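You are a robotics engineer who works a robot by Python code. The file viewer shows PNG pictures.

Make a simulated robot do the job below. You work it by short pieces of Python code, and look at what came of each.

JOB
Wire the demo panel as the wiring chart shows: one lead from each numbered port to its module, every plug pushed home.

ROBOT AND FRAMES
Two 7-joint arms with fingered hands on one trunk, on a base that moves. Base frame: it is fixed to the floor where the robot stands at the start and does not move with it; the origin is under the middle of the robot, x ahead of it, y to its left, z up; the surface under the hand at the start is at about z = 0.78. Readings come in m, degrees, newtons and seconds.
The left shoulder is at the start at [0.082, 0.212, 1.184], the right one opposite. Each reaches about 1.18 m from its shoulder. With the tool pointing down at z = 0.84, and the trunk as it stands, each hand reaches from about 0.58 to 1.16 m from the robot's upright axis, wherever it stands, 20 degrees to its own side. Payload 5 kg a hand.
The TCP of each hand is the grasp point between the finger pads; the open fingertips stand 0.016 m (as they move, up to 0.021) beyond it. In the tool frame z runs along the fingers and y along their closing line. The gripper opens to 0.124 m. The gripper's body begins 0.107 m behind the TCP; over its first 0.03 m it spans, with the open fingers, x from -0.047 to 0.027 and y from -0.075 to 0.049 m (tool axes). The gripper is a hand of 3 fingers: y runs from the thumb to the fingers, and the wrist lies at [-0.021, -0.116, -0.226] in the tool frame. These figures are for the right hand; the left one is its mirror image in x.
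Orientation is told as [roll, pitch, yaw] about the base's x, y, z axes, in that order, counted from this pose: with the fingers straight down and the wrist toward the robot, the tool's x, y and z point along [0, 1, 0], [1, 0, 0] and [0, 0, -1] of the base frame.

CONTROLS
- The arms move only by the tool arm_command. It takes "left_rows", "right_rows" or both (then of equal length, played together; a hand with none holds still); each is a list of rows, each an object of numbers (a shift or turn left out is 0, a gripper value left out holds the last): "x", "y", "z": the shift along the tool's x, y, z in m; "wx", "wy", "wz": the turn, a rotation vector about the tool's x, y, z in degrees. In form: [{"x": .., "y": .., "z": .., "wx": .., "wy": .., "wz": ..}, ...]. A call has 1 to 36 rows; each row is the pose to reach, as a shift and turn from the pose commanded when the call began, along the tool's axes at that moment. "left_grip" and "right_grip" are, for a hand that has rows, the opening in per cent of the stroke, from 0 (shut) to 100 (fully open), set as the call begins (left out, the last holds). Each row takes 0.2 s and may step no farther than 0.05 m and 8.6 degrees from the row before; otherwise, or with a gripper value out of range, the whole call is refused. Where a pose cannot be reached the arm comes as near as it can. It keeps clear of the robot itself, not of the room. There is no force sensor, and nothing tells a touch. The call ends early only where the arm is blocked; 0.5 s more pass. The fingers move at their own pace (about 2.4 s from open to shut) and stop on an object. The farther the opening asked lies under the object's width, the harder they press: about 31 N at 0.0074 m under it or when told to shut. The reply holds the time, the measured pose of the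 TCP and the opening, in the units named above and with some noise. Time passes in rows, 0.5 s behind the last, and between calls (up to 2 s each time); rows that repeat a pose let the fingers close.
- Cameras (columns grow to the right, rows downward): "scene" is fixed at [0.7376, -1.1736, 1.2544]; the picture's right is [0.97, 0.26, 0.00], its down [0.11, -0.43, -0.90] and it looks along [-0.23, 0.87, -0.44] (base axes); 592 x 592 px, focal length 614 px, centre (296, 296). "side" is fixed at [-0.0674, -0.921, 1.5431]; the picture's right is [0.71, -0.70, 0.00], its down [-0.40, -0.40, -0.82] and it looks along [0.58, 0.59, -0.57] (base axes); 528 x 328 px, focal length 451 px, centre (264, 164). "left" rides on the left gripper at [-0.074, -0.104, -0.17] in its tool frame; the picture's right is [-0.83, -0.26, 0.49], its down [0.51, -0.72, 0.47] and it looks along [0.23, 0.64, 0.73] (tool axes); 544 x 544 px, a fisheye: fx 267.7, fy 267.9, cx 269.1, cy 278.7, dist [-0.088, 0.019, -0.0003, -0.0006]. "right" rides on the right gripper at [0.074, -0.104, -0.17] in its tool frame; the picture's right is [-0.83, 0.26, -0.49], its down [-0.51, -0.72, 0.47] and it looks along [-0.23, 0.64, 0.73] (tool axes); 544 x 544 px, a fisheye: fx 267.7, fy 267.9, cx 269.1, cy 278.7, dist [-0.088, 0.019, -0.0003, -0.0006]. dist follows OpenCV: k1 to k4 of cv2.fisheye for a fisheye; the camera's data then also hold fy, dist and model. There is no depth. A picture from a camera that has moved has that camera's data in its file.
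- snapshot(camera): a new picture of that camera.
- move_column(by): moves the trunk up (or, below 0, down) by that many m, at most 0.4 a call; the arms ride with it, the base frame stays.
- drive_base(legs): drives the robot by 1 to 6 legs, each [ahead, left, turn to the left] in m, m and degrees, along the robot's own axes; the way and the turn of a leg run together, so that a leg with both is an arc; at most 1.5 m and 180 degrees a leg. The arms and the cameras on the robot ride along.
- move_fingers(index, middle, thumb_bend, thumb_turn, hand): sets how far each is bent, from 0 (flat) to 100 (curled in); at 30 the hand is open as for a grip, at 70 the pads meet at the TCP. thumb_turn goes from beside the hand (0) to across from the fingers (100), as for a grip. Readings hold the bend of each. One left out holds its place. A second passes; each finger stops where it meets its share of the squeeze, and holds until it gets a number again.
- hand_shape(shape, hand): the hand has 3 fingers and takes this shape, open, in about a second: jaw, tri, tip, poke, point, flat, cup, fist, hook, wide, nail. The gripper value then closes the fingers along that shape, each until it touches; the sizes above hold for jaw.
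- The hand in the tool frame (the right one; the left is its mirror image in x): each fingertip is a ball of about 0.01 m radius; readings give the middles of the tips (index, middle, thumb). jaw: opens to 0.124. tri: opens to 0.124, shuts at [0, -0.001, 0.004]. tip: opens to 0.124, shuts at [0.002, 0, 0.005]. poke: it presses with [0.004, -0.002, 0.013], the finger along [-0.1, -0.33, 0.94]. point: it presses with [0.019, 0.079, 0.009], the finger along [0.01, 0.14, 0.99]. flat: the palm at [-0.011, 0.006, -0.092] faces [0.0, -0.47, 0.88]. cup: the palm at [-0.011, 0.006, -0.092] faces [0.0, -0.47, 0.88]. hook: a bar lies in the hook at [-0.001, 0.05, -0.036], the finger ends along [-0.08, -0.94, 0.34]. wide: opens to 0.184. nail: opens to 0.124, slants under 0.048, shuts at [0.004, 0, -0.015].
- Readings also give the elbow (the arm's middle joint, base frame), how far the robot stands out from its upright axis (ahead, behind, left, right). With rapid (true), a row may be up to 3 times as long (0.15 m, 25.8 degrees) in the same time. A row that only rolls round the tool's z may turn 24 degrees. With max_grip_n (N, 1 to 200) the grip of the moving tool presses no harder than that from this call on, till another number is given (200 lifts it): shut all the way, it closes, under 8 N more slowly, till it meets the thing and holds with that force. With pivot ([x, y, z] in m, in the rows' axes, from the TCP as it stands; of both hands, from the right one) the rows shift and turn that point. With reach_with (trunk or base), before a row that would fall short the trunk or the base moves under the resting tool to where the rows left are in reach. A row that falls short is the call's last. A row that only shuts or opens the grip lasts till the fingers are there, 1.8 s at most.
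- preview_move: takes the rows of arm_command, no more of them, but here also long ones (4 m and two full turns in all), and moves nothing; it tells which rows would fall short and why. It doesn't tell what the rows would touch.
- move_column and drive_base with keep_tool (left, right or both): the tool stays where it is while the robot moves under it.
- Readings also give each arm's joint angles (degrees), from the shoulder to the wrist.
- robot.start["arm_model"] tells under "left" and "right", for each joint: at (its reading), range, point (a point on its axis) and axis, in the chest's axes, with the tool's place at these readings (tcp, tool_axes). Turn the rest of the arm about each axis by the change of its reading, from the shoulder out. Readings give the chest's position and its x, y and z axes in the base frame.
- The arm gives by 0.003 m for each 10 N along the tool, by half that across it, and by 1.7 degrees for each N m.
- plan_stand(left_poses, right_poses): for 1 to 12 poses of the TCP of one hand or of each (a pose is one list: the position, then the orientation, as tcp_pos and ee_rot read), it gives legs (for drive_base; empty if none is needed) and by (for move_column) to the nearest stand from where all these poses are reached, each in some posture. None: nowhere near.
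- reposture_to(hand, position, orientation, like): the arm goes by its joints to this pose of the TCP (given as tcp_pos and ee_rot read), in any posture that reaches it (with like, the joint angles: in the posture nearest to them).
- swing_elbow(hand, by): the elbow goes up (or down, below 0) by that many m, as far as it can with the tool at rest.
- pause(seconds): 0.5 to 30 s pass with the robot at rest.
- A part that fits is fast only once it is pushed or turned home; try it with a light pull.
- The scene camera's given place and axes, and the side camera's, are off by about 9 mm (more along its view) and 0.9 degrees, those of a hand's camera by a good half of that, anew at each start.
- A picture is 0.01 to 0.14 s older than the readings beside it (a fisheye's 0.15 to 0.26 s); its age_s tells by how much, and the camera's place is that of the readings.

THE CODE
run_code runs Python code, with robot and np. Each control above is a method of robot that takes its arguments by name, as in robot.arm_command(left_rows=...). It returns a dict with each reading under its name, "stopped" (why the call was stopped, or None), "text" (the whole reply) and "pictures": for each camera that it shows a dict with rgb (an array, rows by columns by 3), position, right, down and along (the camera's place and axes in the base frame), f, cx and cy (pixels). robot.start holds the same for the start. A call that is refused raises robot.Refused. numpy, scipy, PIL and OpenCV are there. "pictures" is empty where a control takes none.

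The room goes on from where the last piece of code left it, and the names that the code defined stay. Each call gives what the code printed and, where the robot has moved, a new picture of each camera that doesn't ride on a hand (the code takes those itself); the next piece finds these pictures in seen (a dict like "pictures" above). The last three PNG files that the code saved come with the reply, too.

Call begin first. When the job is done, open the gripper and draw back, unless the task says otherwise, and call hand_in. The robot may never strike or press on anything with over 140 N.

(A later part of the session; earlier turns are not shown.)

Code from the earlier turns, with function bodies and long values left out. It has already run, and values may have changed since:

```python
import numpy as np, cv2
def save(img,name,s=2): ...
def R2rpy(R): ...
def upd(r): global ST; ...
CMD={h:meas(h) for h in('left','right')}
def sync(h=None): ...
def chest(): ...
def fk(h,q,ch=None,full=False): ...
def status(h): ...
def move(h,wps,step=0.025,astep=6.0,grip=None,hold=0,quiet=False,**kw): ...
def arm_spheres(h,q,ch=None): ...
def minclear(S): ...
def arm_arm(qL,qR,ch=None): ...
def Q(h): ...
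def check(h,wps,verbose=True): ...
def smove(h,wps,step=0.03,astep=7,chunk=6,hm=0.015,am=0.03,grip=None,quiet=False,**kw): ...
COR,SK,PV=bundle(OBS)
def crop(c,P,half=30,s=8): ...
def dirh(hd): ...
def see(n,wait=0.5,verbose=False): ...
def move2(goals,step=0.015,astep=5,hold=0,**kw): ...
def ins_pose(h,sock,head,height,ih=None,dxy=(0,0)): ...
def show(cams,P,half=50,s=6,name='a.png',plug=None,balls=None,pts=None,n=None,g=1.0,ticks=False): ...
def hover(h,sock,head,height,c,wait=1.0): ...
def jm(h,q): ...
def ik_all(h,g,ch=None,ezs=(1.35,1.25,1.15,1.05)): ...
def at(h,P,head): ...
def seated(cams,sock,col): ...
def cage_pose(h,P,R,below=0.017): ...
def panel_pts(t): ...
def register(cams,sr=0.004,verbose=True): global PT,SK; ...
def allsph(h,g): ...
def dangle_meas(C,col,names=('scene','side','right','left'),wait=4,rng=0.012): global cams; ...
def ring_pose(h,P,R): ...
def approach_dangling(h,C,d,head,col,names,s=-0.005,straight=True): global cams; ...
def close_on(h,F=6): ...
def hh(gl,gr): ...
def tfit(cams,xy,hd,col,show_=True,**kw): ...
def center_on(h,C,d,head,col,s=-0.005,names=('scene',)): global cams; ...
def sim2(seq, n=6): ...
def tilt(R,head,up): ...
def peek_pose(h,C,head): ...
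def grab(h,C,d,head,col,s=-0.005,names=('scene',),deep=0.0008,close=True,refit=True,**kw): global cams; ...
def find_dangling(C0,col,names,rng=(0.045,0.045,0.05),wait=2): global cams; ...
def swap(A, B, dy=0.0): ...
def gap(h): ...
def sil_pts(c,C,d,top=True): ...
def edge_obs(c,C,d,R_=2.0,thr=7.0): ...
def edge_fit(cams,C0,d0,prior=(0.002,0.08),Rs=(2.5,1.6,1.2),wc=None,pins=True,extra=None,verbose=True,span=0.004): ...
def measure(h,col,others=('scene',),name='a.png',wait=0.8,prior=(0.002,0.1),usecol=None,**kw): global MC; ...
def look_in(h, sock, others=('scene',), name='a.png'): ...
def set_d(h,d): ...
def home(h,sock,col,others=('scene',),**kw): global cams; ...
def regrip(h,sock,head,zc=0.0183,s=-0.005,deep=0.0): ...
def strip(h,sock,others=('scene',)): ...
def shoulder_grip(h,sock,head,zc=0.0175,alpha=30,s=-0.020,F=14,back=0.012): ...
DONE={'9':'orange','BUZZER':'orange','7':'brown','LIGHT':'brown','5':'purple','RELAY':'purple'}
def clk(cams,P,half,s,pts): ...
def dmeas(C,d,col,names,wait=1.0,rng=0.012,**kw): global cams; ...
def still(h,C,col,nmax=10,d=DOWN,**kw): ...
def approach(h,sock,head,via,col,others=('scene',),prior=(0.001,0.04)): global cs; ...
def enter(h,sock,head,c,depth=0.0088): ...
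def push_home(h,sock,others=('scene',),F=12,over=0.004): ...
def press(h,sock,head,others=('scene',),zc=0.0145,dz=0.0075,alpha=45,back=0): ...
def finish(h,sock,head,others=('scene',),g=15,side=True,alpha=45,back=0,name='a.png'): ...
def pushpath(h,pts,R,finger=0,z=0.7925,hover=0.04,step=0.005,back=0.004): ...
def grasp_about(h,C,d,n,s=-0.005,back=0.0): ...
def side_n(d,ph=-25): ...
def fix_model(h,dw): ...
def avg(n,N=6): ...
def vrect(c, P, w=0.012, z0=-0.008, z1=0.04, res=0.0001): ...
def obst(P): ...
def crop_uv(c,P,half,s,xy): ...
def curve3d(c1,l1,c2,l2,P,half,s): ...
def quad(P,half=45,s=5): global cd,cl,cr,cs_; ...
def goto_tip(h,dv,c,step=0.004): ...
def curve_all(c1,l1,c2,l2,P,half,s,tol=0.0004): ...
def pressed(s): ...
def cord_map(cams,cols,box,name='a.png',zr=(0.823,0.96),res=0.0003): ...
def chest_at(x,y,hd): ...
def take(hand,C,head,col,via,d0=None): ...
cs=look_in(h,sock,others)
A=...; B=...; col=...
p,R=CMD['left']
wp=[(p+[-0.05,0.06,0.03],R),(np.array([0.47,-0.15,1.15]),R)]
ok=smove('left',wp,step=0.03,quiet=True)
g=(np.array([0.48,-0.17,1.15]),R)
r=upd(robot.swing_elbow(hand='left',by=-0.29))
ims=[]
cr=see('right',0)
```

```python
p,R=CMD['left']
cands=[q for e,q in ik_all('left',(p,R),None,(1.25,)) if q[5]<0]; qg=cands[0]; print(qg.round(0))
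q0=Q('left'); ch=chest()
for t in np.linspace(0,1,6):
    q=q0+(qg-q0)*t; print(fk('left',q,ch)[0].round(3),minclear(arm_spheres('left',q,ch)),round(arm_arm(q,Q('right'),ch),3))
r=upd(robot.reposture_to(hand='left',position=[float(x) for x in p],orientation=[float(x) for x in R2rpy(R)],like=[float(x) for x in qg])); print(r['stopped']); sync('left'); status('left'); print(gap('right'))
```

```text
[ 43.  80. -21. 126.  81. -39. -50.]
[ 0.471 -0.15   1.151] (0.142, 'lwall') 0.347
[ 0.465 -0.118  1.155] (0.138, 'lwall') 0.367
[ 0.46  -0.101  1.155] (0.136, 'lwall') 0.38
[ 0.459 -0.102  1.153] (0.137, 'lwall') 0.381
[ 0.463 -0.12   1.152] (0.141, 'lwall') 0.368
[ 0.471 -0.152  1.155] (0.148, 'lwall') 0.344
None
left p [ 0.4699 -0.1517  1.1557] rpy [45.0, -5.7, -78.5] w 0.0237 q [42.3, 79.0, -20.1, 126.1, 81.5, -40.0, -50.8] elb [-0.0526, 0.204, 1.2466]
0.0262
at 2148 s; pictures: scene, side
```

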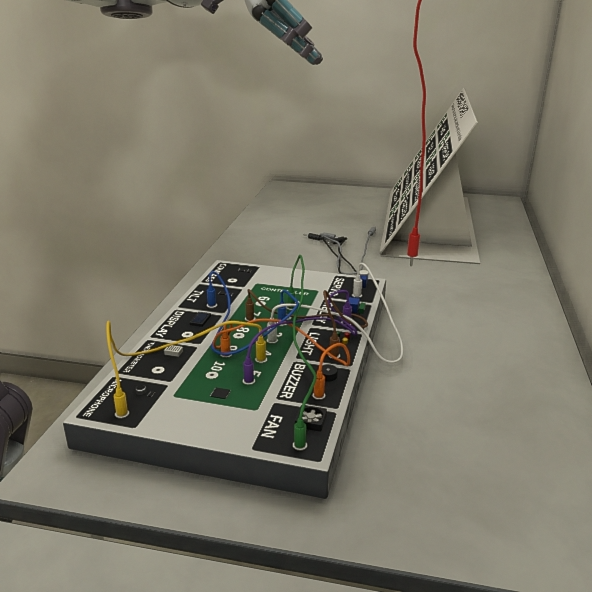

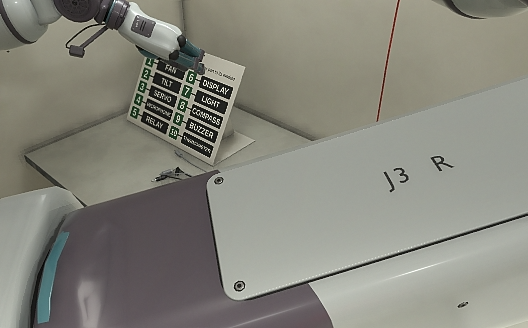

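```python
sync('right')
def take(hand,C,head,col,via,d0=None):
    gp=peek_pose(hand,C,head); gp=(gp[0]+[0,0,0.008],gp[1])
    wp=[(np.array(P),gp[1]) for P in via]+[(gp[0]+np.array([-0.04,0.06 if hand=='left' else -0.05,0.02]),gp[1]),gp]
    if not smove(hand,wp,step=0.03,quiet=True): return None
    status(hand)
    if jm(hand,Q(hand))<10: print('near joint limit'); return None
    C,sc=find_dangling(C,col,('scene',hand),wait=1)
    C,d,ok=still(hand,C,col) if d0 is None else still(hand,C,col,d=d0)
    print(C,d,ok,sc)
    if ok and sc>0.6 and d[2]<-0.9:
        r=grab(hand,C,d,head,col); print(r,gap(hand))
        if r: measure(hand,col,('scene',))
    return C,d
r=take(B,np.array([0.68,-0.498,0.996]),10,col,[])
```

```text
left p [ 0.6277 -0.5085  1.0523] rpy [44.9, -5.5, -78.3] w 0.0238 q [64.6, 25.0, -46.7, 104.8, 35.0, -59.4, -34.5] elb [0.2088, -0.0888, 1.0405]
found [ 0.683 -0.501  0.991] 0.8
C [ 0.6818 -0.5002  0.9909] d [-0.01 -0.01 -1.  ] nr [1, None]
C [ 0.6818 -0.5002  0.9909] d [-0.01 -0.01 -1.  ] nr [1, None]
C [ 0.6818 -0.5002  0.9909] d [-0.01 -0.01 -1.  ] nr [1, None]
[ 0.6818 -0.5002  0.9909] [-0.0095 -0.0064 -0.9999] True 0.8043638795300209
plug moved [0.5 0.4 0.9] err [-1.2  0.7 -0. ] nr None
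plug moved [ 0.1  0.8 -0.4] err [ 0.7 -0.3 -0.1] nr None
tip 0.0079 [66.0, 100.0, 68.0, 100.0] [[-0.0033, 0.0128, 0.0045], [0.0132, -0.0038, -0.0699], [-0.0001, -0.0142, 0.0039]]
True 0.027000000000000003
edges [('le', 7, 1), ('sc', 8, 5)] pins [('le', np.float64(-0.0)), ('le', np.float64(-0.0)), ('le', np.float64(0.0)), ('sc', np.float64(0.2)), ('sc', np.float64(0.0)), ('sc', np.float64(-0.1))] moved [ 1.  -0.5  0.1] tip [ 0.4 -0.   0.1]
IH (array([-0.0041, -0.0008,  0.0078]), array([-0.7041, -0.1412,  0.696 ])) tip change mm [ 0.9 -1.2 -0.3] nr [None, None] d [-0.026  0.043 -0.999] gap 0.0281
at 2165 s; pictures: scene, side, b.png, a.png
```

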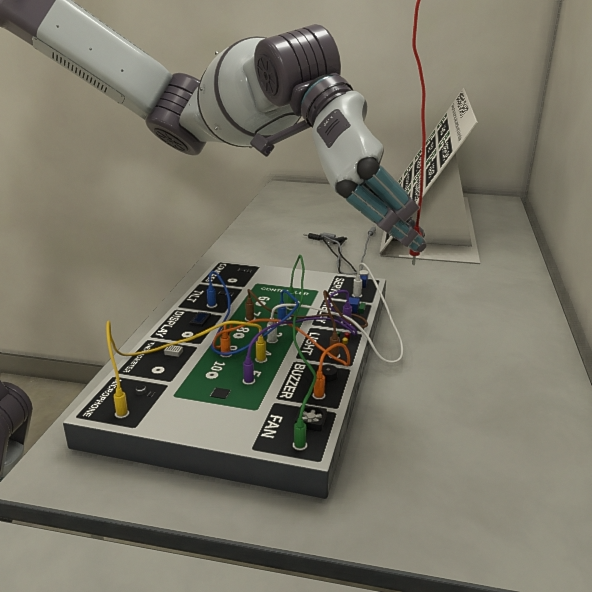

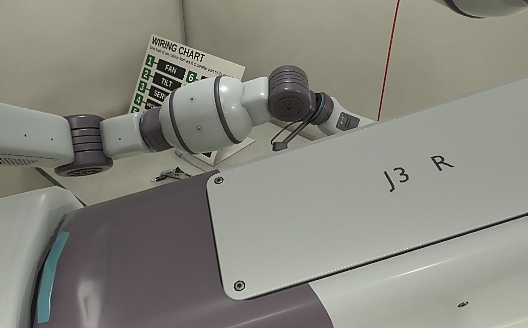

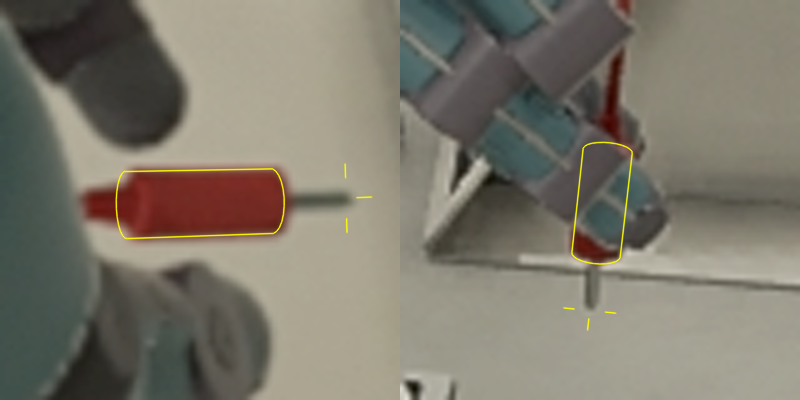

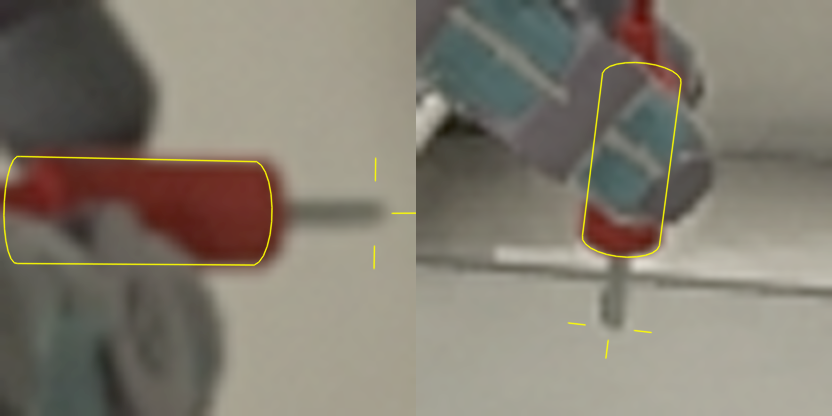

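```python
r=swap(A,B); print(r, gap(B)); status(A); status(B)
C,sc=find_dangling(np.array([0.67,-0.52,0.99]),col,('scene','side','left','right'))
```

```text
nail 0.0052 [75.0, 100.0, 50.0, 100.0] [[0.0064, 0.0107, -0.0152], [-0.0128, -0.0035, -0.0694], [0.0031, -0.0163, -0.0157]]
tip 0.0079 [66.0, 100.0, 67.0, 100.0] [[-0.0033, 0.0128, 0.0045], [0.0133, -0.0021, -0.071], [-0.0004, -0.0153, 0.0034]]
True 0.0281
right p [ 0.6293 -0.6317  1.0642] rpy [-0.2, -20.2, 5.1] w 0.0286 q [106.8, 49.7, -99.7, 110.3, 28.9, -56.1, 78.6] elb [0.2003, -1.0338, 1.3109]
left p [ 0.6535 -0.5017  1.3688] rpy [57.8, -8.6, -80.1] w 0.0079 q [87.7, 22.7, -41.3, 104.3, 43.0, -69.6, -36.0] elb [0.3032, -0.103, 1.1954]
found [ 0.64  -0.547  1.009] 0.75
at 2184 s; pictures: scene, side
```

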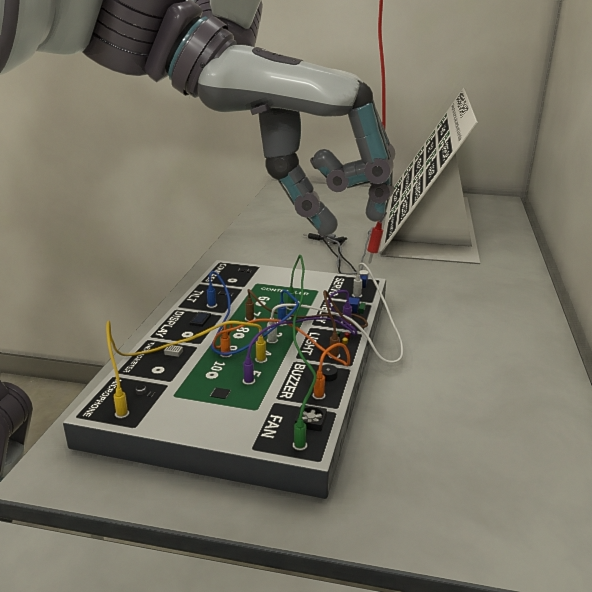

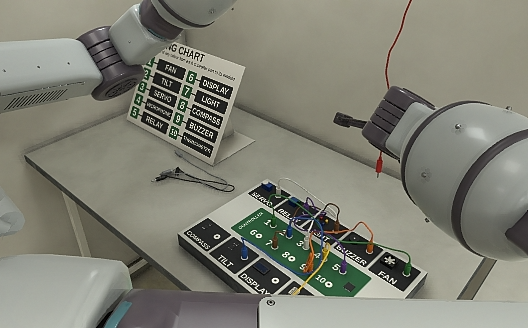

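```python
for k in range(2):
    r=upd(robot.swing_elbow(hand='left',by=0.09)); print(r['stopped'])
sync(); status('left'); print(gap('left'))
C,sc=find_dangling(C,col,('scene','side','left','right'))
if sc>0.5: r=take(A,C,-10,col,[])
```

```text
None
None
left p [ 0.6535 -0.5014  1.3684] rpy [57.8, -8.3, -80.1] w 0.0079 q [110.8, 35.6, -73.3, 104.3, 51.2, -51.1, -16.0] elb [0.2813, -0.0157, 1.3535]
0.026099999999999998
found [ 0.643 -0.547  1.007] 0.75
right p [ 0.5886 -0.5387  1.0635] rpy [-44.7, -5.4, 78.3] w 0.0281 q [121.4, 43.7, -119.7, 113.3, 25.1, -27.1, 24.8] elb [0.2248, -0.9994, 1.3946]
found [ 0.643 -0.544  1.008] 0.8
C [ 0.6424 -0.5453  1.0077] d [-0.16 -0.13 -0.98] nr [3, None]
C [ 0.6425 -0.5454  1.0077] d [-0.16 -0.13 -0.98] nr [3, None]
C [ 0.6424 -0.5453  1.0077] d [-0.16 -0.13 -0.98] nr [3, None]
[ 0.6424 -0.5453  1.0077] [-0.1554 -0.1346 -0.9786] True 0.8043098733405691
plug moved [ 0.  -0.1 -0. ] err [-0.7 -0.4 -1.2] nr 2
tip 0.0061 [66.0, 99.0, 68.0, 100.0] [[0.0033, 0.0144, 0.0063], [-0.0128, -0.0056, -0.0677], [0.0, -0.0145, 0.0051]]
True 0.028900000000000002
edges [('ri', 13, 4), ('sc', 7, 5)] pins [('sc', np.float64(-0.0)), ('sc', np.float64(0.0)), ('sc', np.float64(-0.0))] moved [-0.3  0.2 -0.3] tip [ 0.5  0.5 -0.5]
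IH (array([ 0.0071, -0.0001,  0.007 ]), array([ 0.7036, -0.1414,  0.6963])) tip change mm [-0.2 -0.4 -0.4] nr [2, None] d [-0.136 -0.147 -0.98 ] gap 0.0289
at 2205 s; pictures: scene, side, b.png, a.png
```

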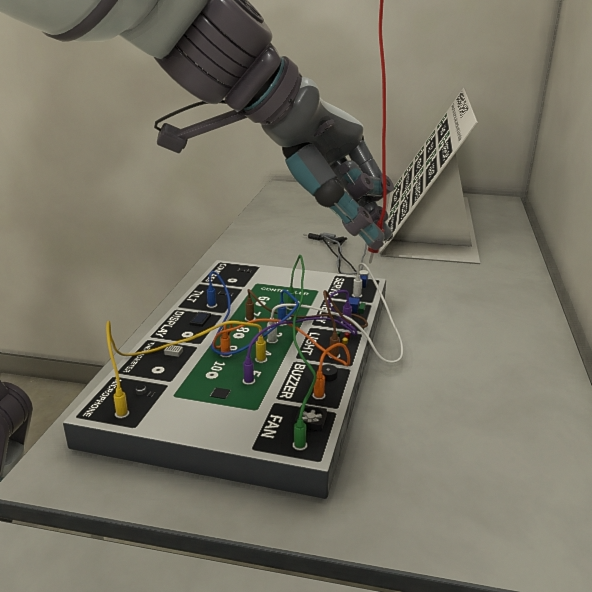

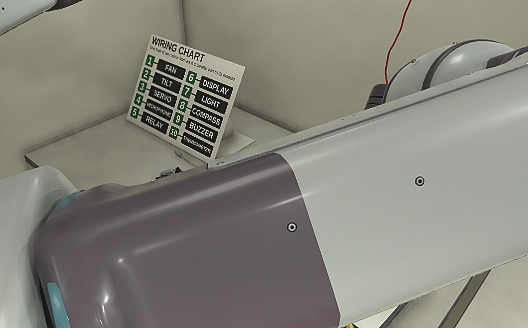

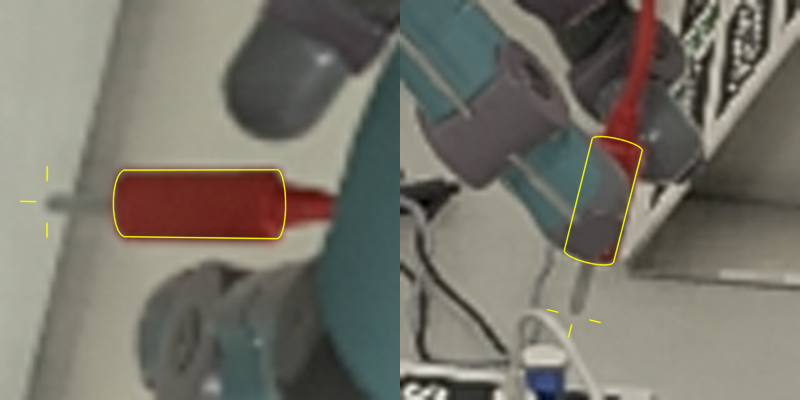

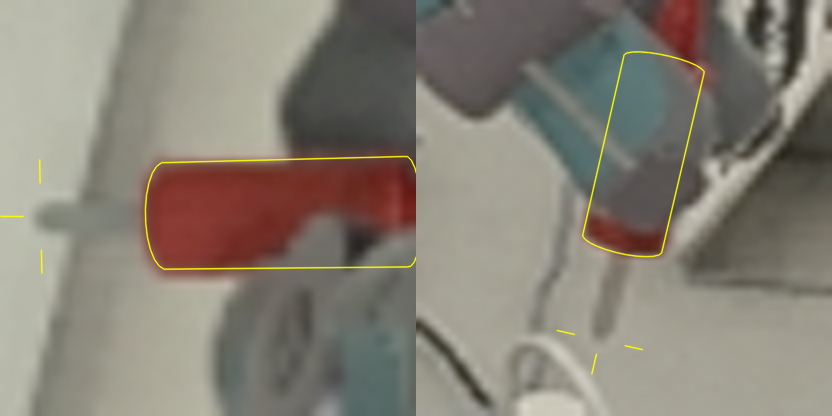

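```python
seq=[{'left':at('left',[0.58,-0.36,1.18],10),'right':at('right',[0.56,-0.54,1.02],-10)},
     {'left':at('left',[0.47,-0.245,0.97],15),'right':at('right',[0.44,-0.49,0.97],-10)}]
o=sim2(seq+[{'right':ins_pose('right','8',-10,-0.012)}])
if all(x['ok'] and x['aa']>0.035 and x['env'][0]>0.0 for x in o):
    for G in seq:
        if not move2(G,step=0.018): break
print(gap('left'),gap('right'))
h='right'; sock='8'; HEAD=-10
measure(h,col,('scene','left'),name='b.png')
cl=see('left',0.5); cr=see('right',0); cs_=see('scene',0); cd=see('side',0)
show([cl,cr,cs_,cd],SK['8']+[0,0,0.03],half=65,s=5,n=2,pts=[SK['8'],SK['8']+[0,0,0.02],SK['8']+[0,0,0.04]],g=0.8)
```

```text
{'aa': 0.116, 'env': (0.188, 'panel'), 'ok': True, 'jm': 19, 'dmax': 0.327, 'qL': array([100.,  56., -75., 118.,  60., -44., -19.]), 'qR': array([ 117.,   48., -116.,  118.,   19.,  -29.,   27.])}
{'aa': 0.087, 'env': (0.161, 'mini'), 'ok': True, 'jm': 12, 'dmax': 0.247, 'qL': array([ 75.,  74., -77., 129.,  26., -29.,  -0.]), 'qR': array([ 106.,   47., -112.,  132.,    6.,  -46.,   33.])}
{'aa': 0.098, 'env': (0.013, 'panel'), 'ok': True, 'jm': 14, 'dmax': 0.285, 'qL': array([ 75.,  74., -77., 129.,  26., -29.,  -0.]), 'qR': array([  89.,   42., -112.,  118.,  -13.,  -42.,   40.])}
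0.026099999999999998 0.028900000000000002
edges [('ri', 13, 4), ('sc', 14, 6), ('le', 11, 4)] pins [('ri', np.float64(0.0)), ('ri', np.float64(0.0)), ('ri', np.float64(-0.0)), ('sc', np.float64(-0.0)), ('sc', np.float64(-0.1)), ('sc', np.float64(-0.0)), ('le', np.float64(-0.7)), ('le', np.float64(-0.9)), ('le', np.float64(-0.9))] moved [-0.7 -0.  -0.5] tip [-2.2 -0.8 -0.4]
IH (array([0.0072, 0.0001, 0.0076]), array([ 0.7236, -0.1841,  0.6652])) tip change mm [ 0.6 -1.  -0.3] nr [6, None, 4] d [-0.043 -0.034 -0.999] gap 0.0289
at 2214 s; pictures: scene, side, b.png, a.png
```

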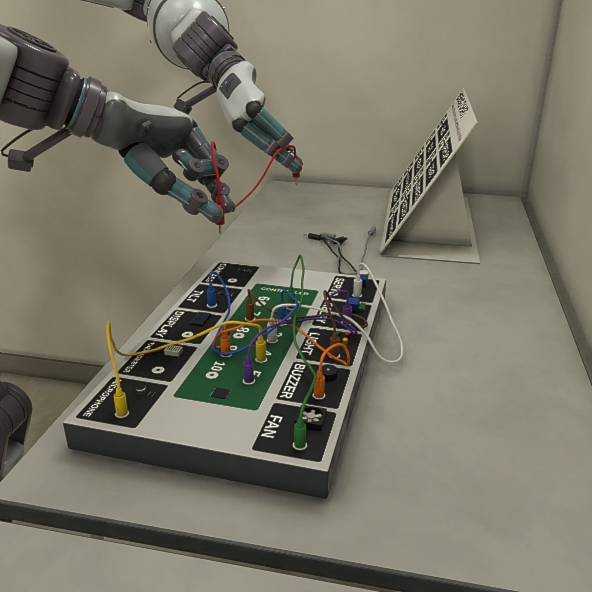

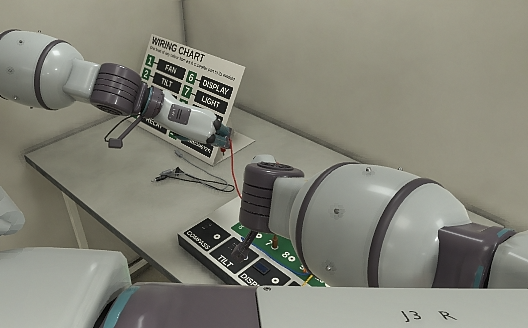

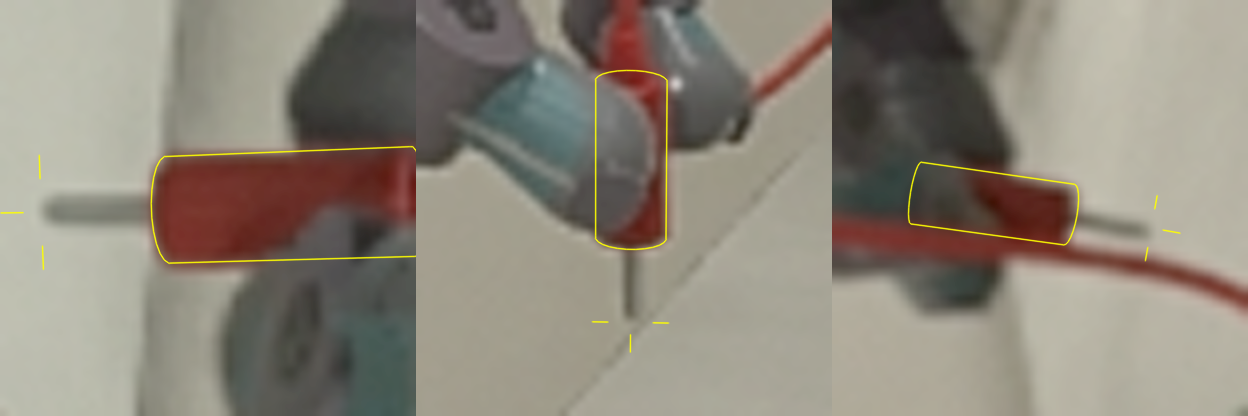

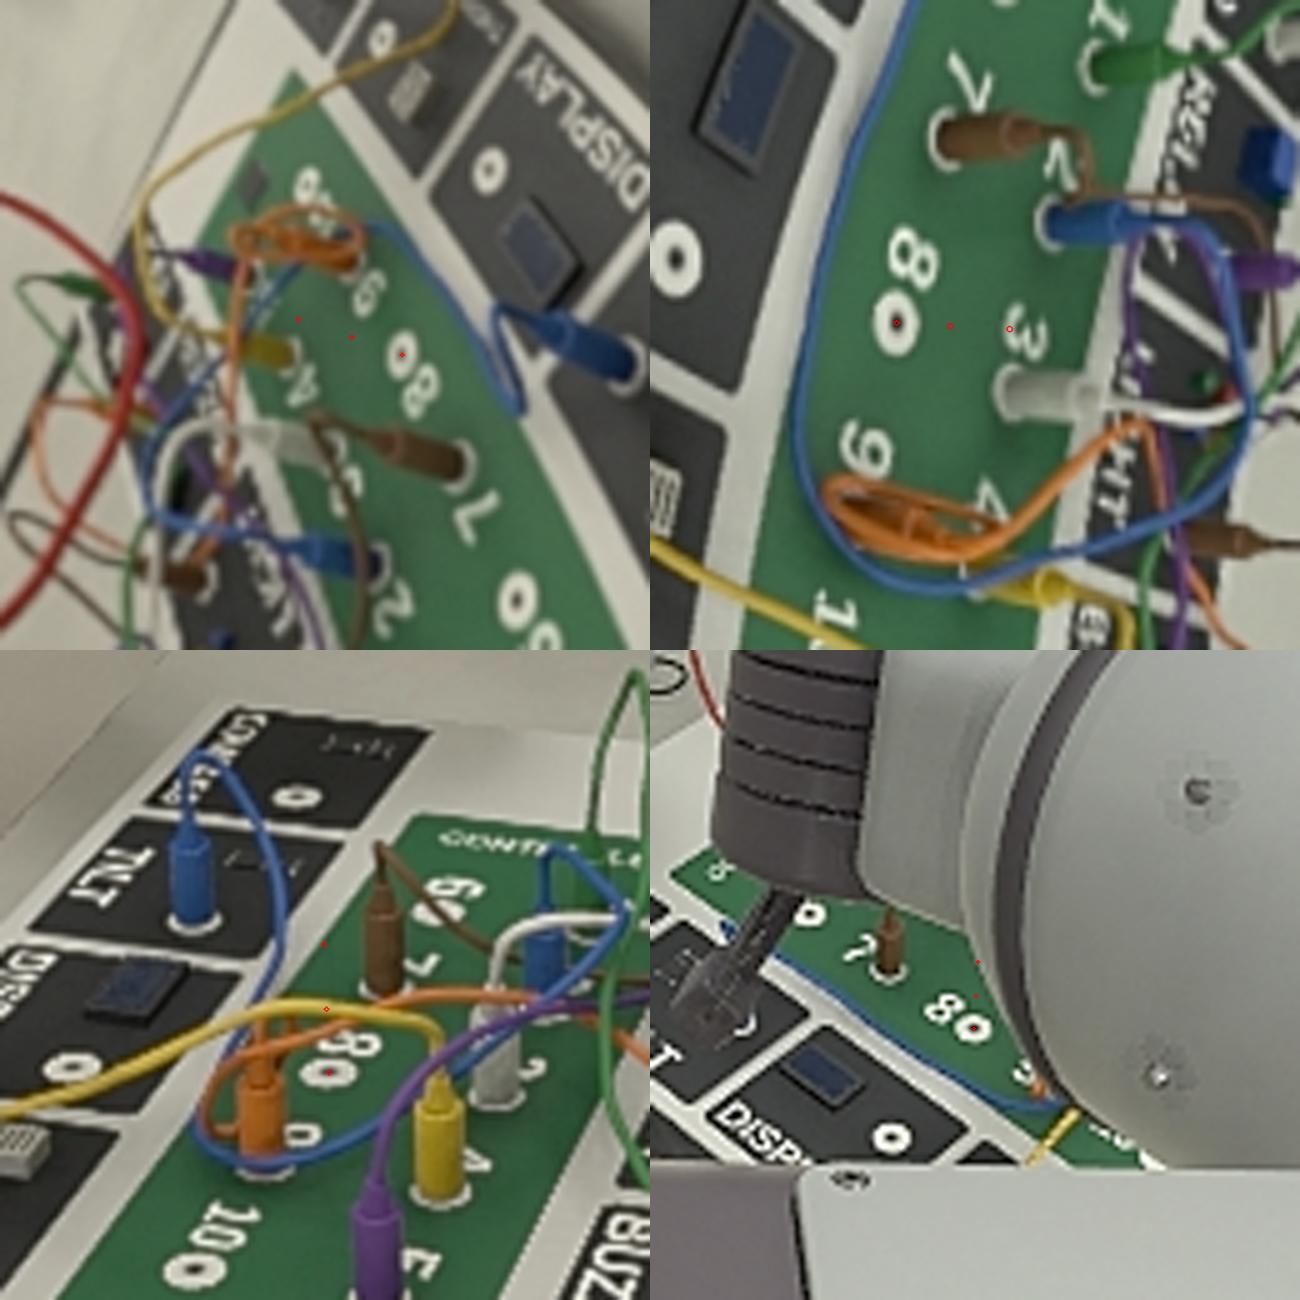

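```python
def approach2(h,sock,head,via,others,am=0.03):
    global cs
    if not smove(h,[at(h,P,head) for P in via]+[ins_pose(h,sock,head,0.012)],step=0.01,hm=0.004,am=am,quiet=True): return False
    c=see(h,0.6); c=hover(h,sock,head,0.006,c,wait=0.6); c=hover(h,sock,head,0.002,c,wait=0.6)
    cs=look_in(h,sock,others); return True
smove('left',[at('left',[0.47,-0.245,0.94],15)],step=0.01,quiet=True)
others=('scene','left')
print(approach2(h,sock,HEAD,[[0.448,-0.481,0.89]],others))
```

```text
tip-sock [0.4 0.3 5.1] d [-0.002  0.005 -1.   ] w 0.006 nr 4
tip-sock [ 0.5 -0.1  1.8] d [ 0.002 -0.005 -1.   ] w 0.006 nr 4
model tip-sock [ 0.5 -0.1  1.9] nr 4 gap 0.0284
True
at 2224 s; pictures: scene, side, a.png
```

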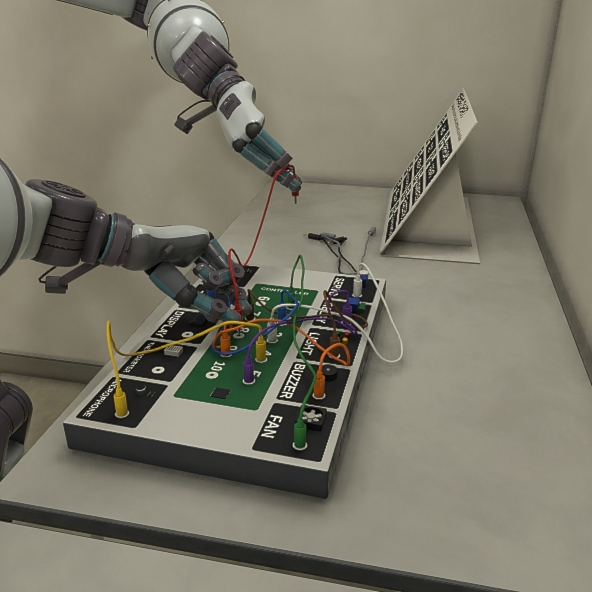

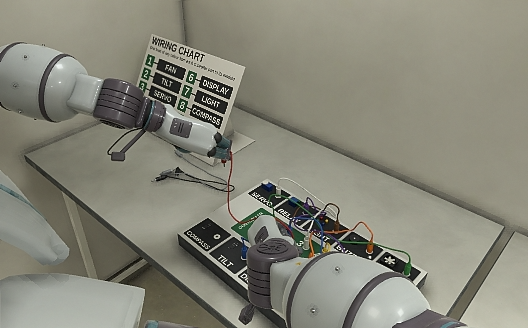

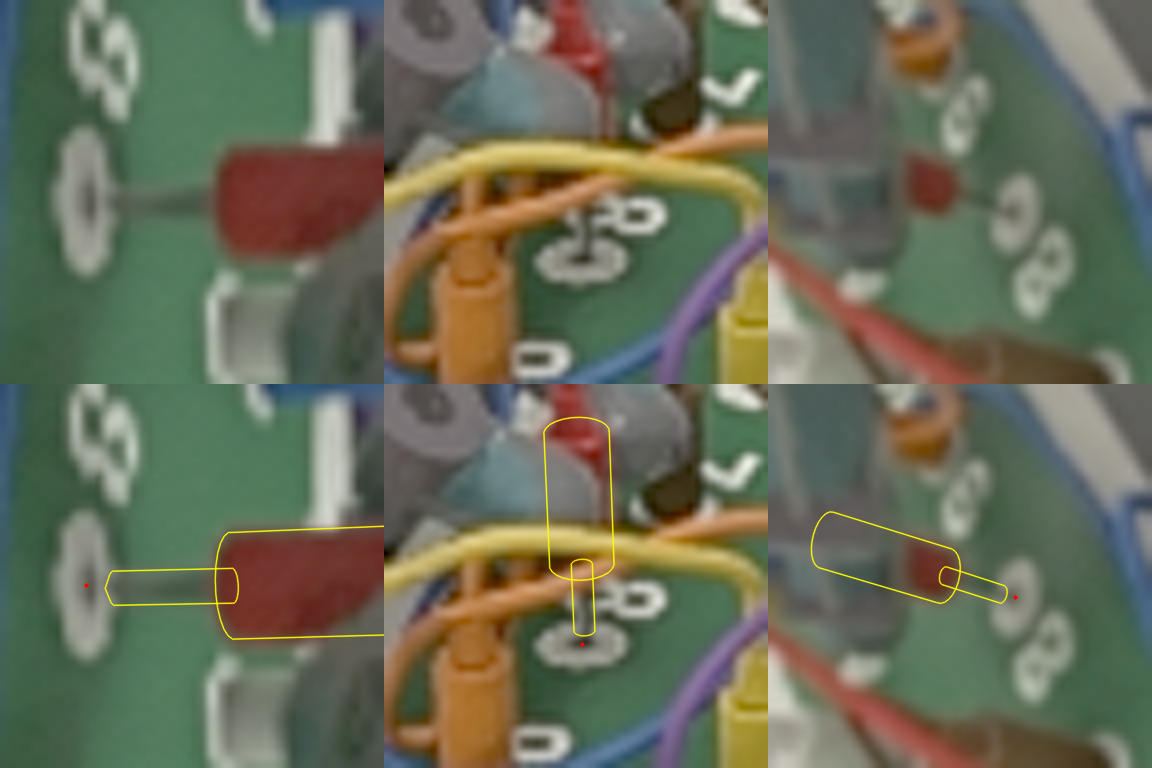

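```python
enter(h,sock,HEAD,cs[0]); cs=look_in(h,sock,others)
```

```text
model tip-sock [-0.7  0.1 -7.7] nr 3 gap 0.0284
at 2226 s; pictures: scene, side, a.png
```

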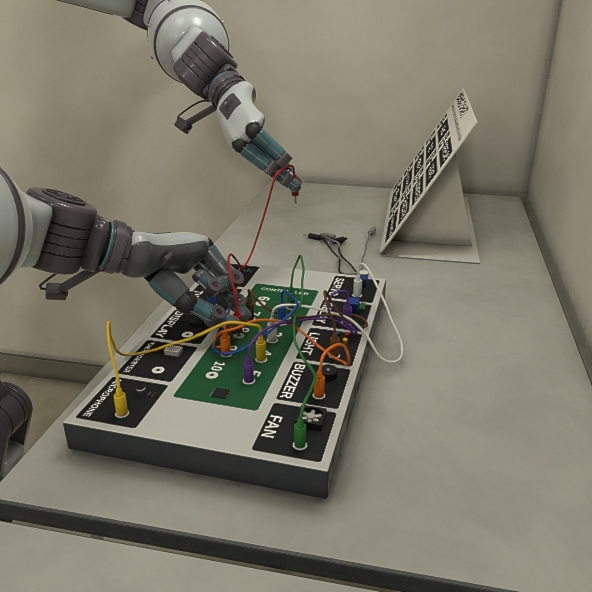

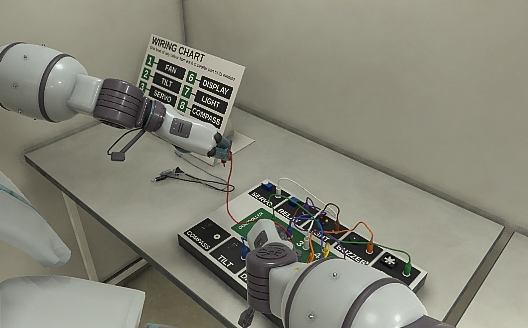

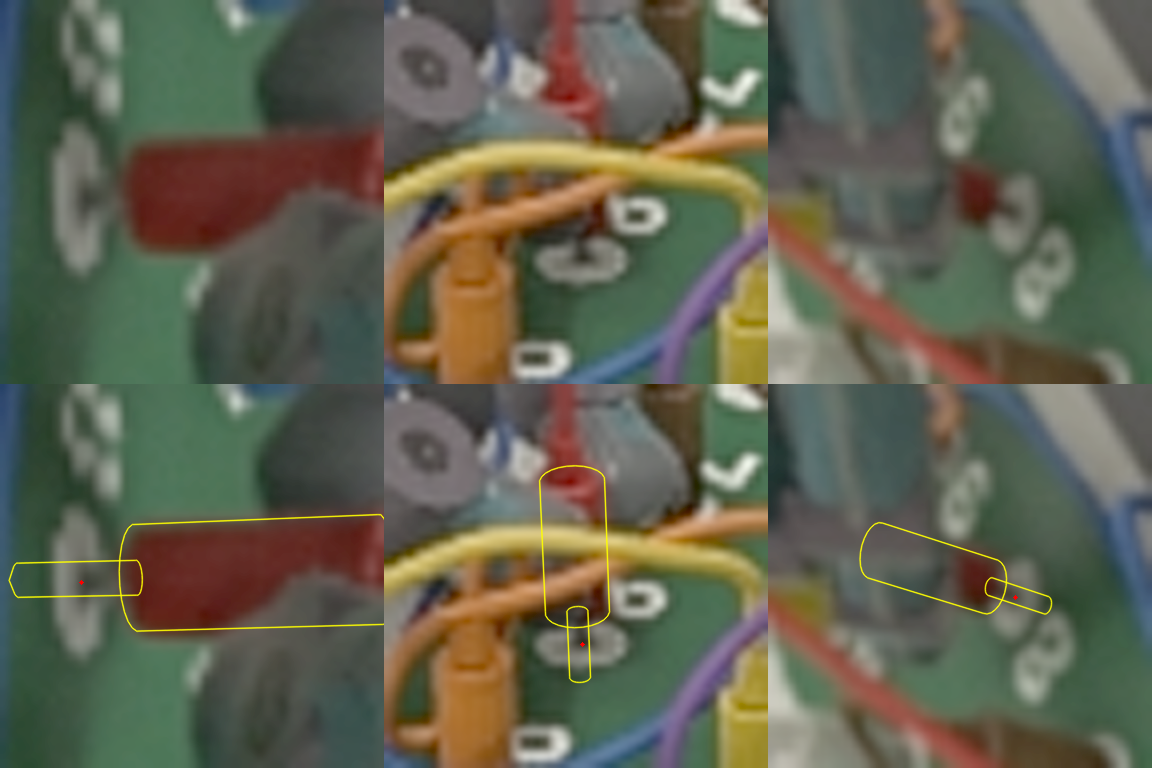

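```python
finish(h,sock,HEAD,others=('scene',),name='b.png')
r0=avg('right',4)
finish(h,sock,HEAD,others=('scene',),side=False,name='c.png')
r1_=avg('right',4); k1=avg('scene',4)
save(np.hstack([vrect(r0,SK[sock]),vrect(r1_,SK[sock]),vrect(r1_,SK['7']),vrect(r1_,SK['9']),vrect(k1,SK[sock]),vrect(k1,SK['9'])]),'a.png',1)
```

```text
model tip [  1.7  -1.3 -14.6] cmd-meas z -3.3 [ 0.0014  0.0198  0.0047 -0.0003 -0.0195  0.0022]
shoulder err [-0.7 -0.2  0.6] 5
gap 0.0213
model tip [ -0.3   0.1 -11.5] cmd-meas z -3.6 [ 0.0025  0.0104  0.0045  0.0004 -0.0109  0.0042]
  pushed 6.0 lag 4.4
model tip [  0.    1.1 -13.1] cmd-meas z -8.0 [ 0.003   0.0096  0.0053 -0.0018 -0.0103  0.0035]
model tip [ -0.3   0.5 -12.6] cmd-meas z -3.2 [ 0.002   0.0193  0.0049 -0.0004 -0.0192  0.0044]
model tip [ -0.3   0.4 -12.6] cmd-meas z -3.1 [ 0.002   0.0193  0.0049 -0.0004 -0.0192  0.0044]
shoulder err [-0.2 -0.7 -0. ] 5
gap 0.0199
model tip [ -0.3  -0.1 -11.2] cmd-meas z -3.8 [ 0.0029  0.0082  0.0058 -0.002  -0.0117  0.0041]
  pushed 6.0 lag 4.9
model tip [  0.4   1.  -13.6] cmd-meas z -7.4 [ 0.0029  0.0082  0.0058 -0.002  -0.012   0.004 ]
model tip [  0.8  -1.  -12.9] cmd-meas z -2.2 [ 0.0019  0.0187  0.005   0.0002 -0.0205  0.0029]
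at 2256 s; pictures: scene, side, b.png, c.png, a.png
```

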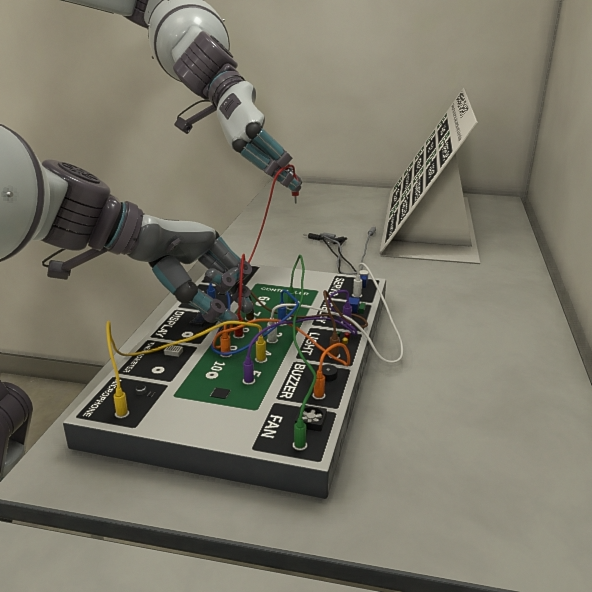

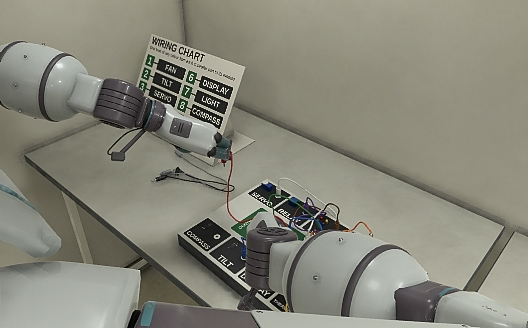

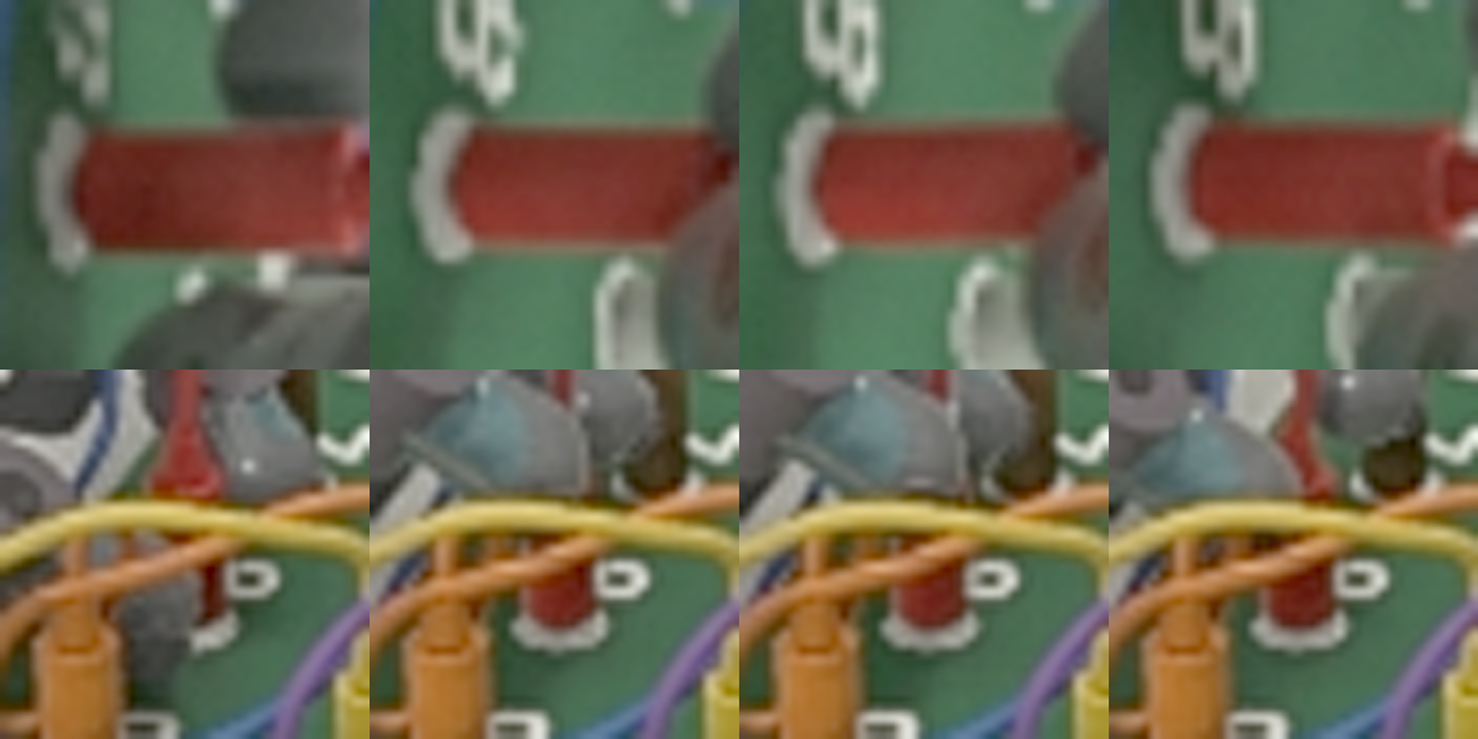

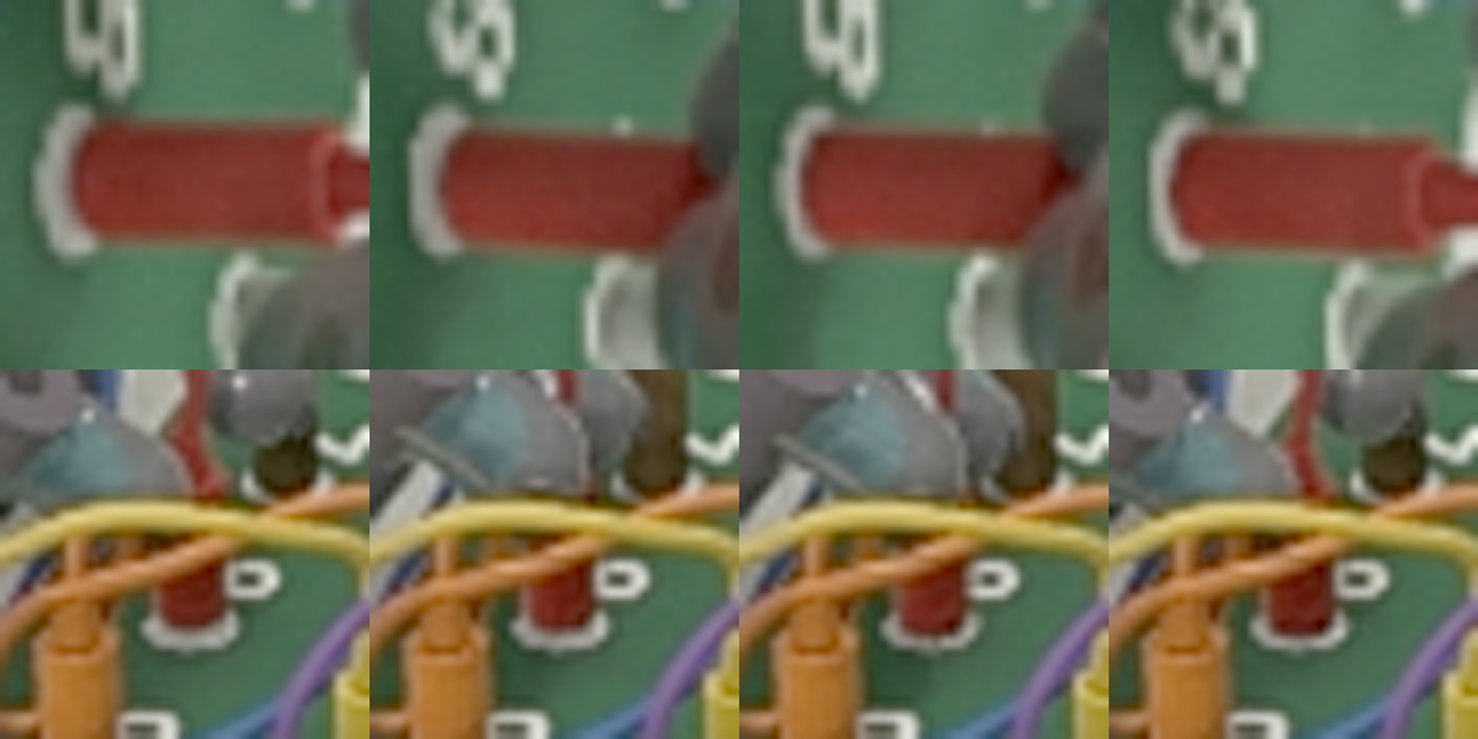

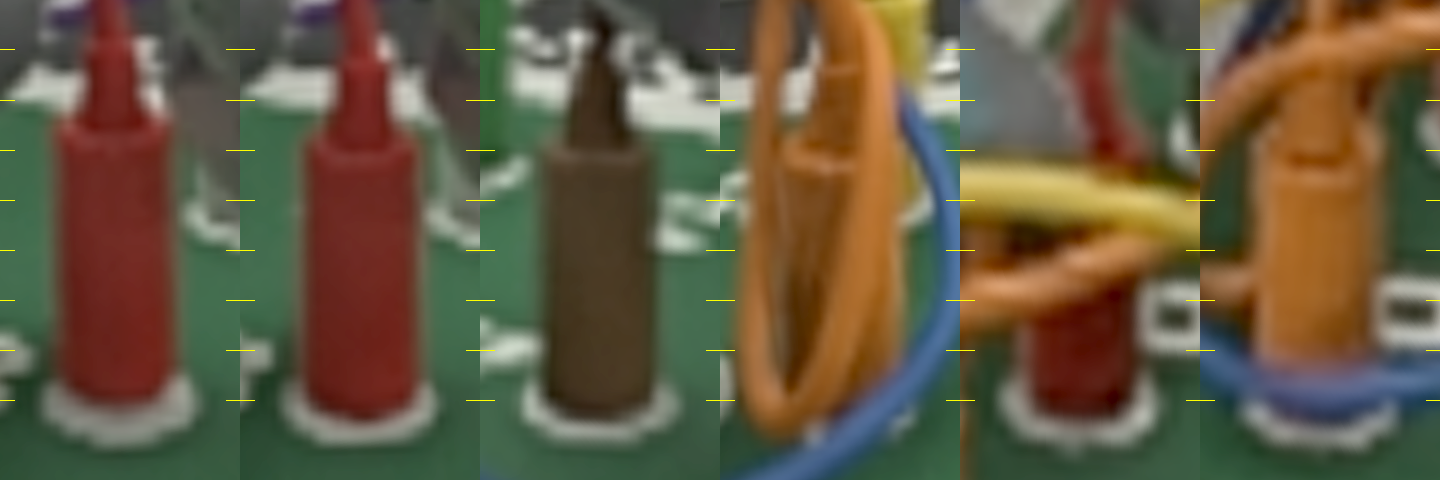

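```python
DONE['8']='red'; pressed('8')
p,R=CMD[h]
move(h,[(p+[0,0,0.004]-dirh(HEAD)*0.010,R),(p+[0,-0.002,0.022]-dirh(HEAD)*0.035,R),(p+[0,-0.012,0.045]-dirh(HEAD)*0.06,R)],step=0.007,quiet=True)
cl=see('left',0.6); cr=see('right',0); cs_=see('scene',0); cd=see('side',0)
show([cl,cr,cs_,cd],np.array([0.44,-0.42,0.88]),half=110,s=3,n=2,g=0.8)
```

```text
at 2260 s; pictures: scene, side, a.png
```

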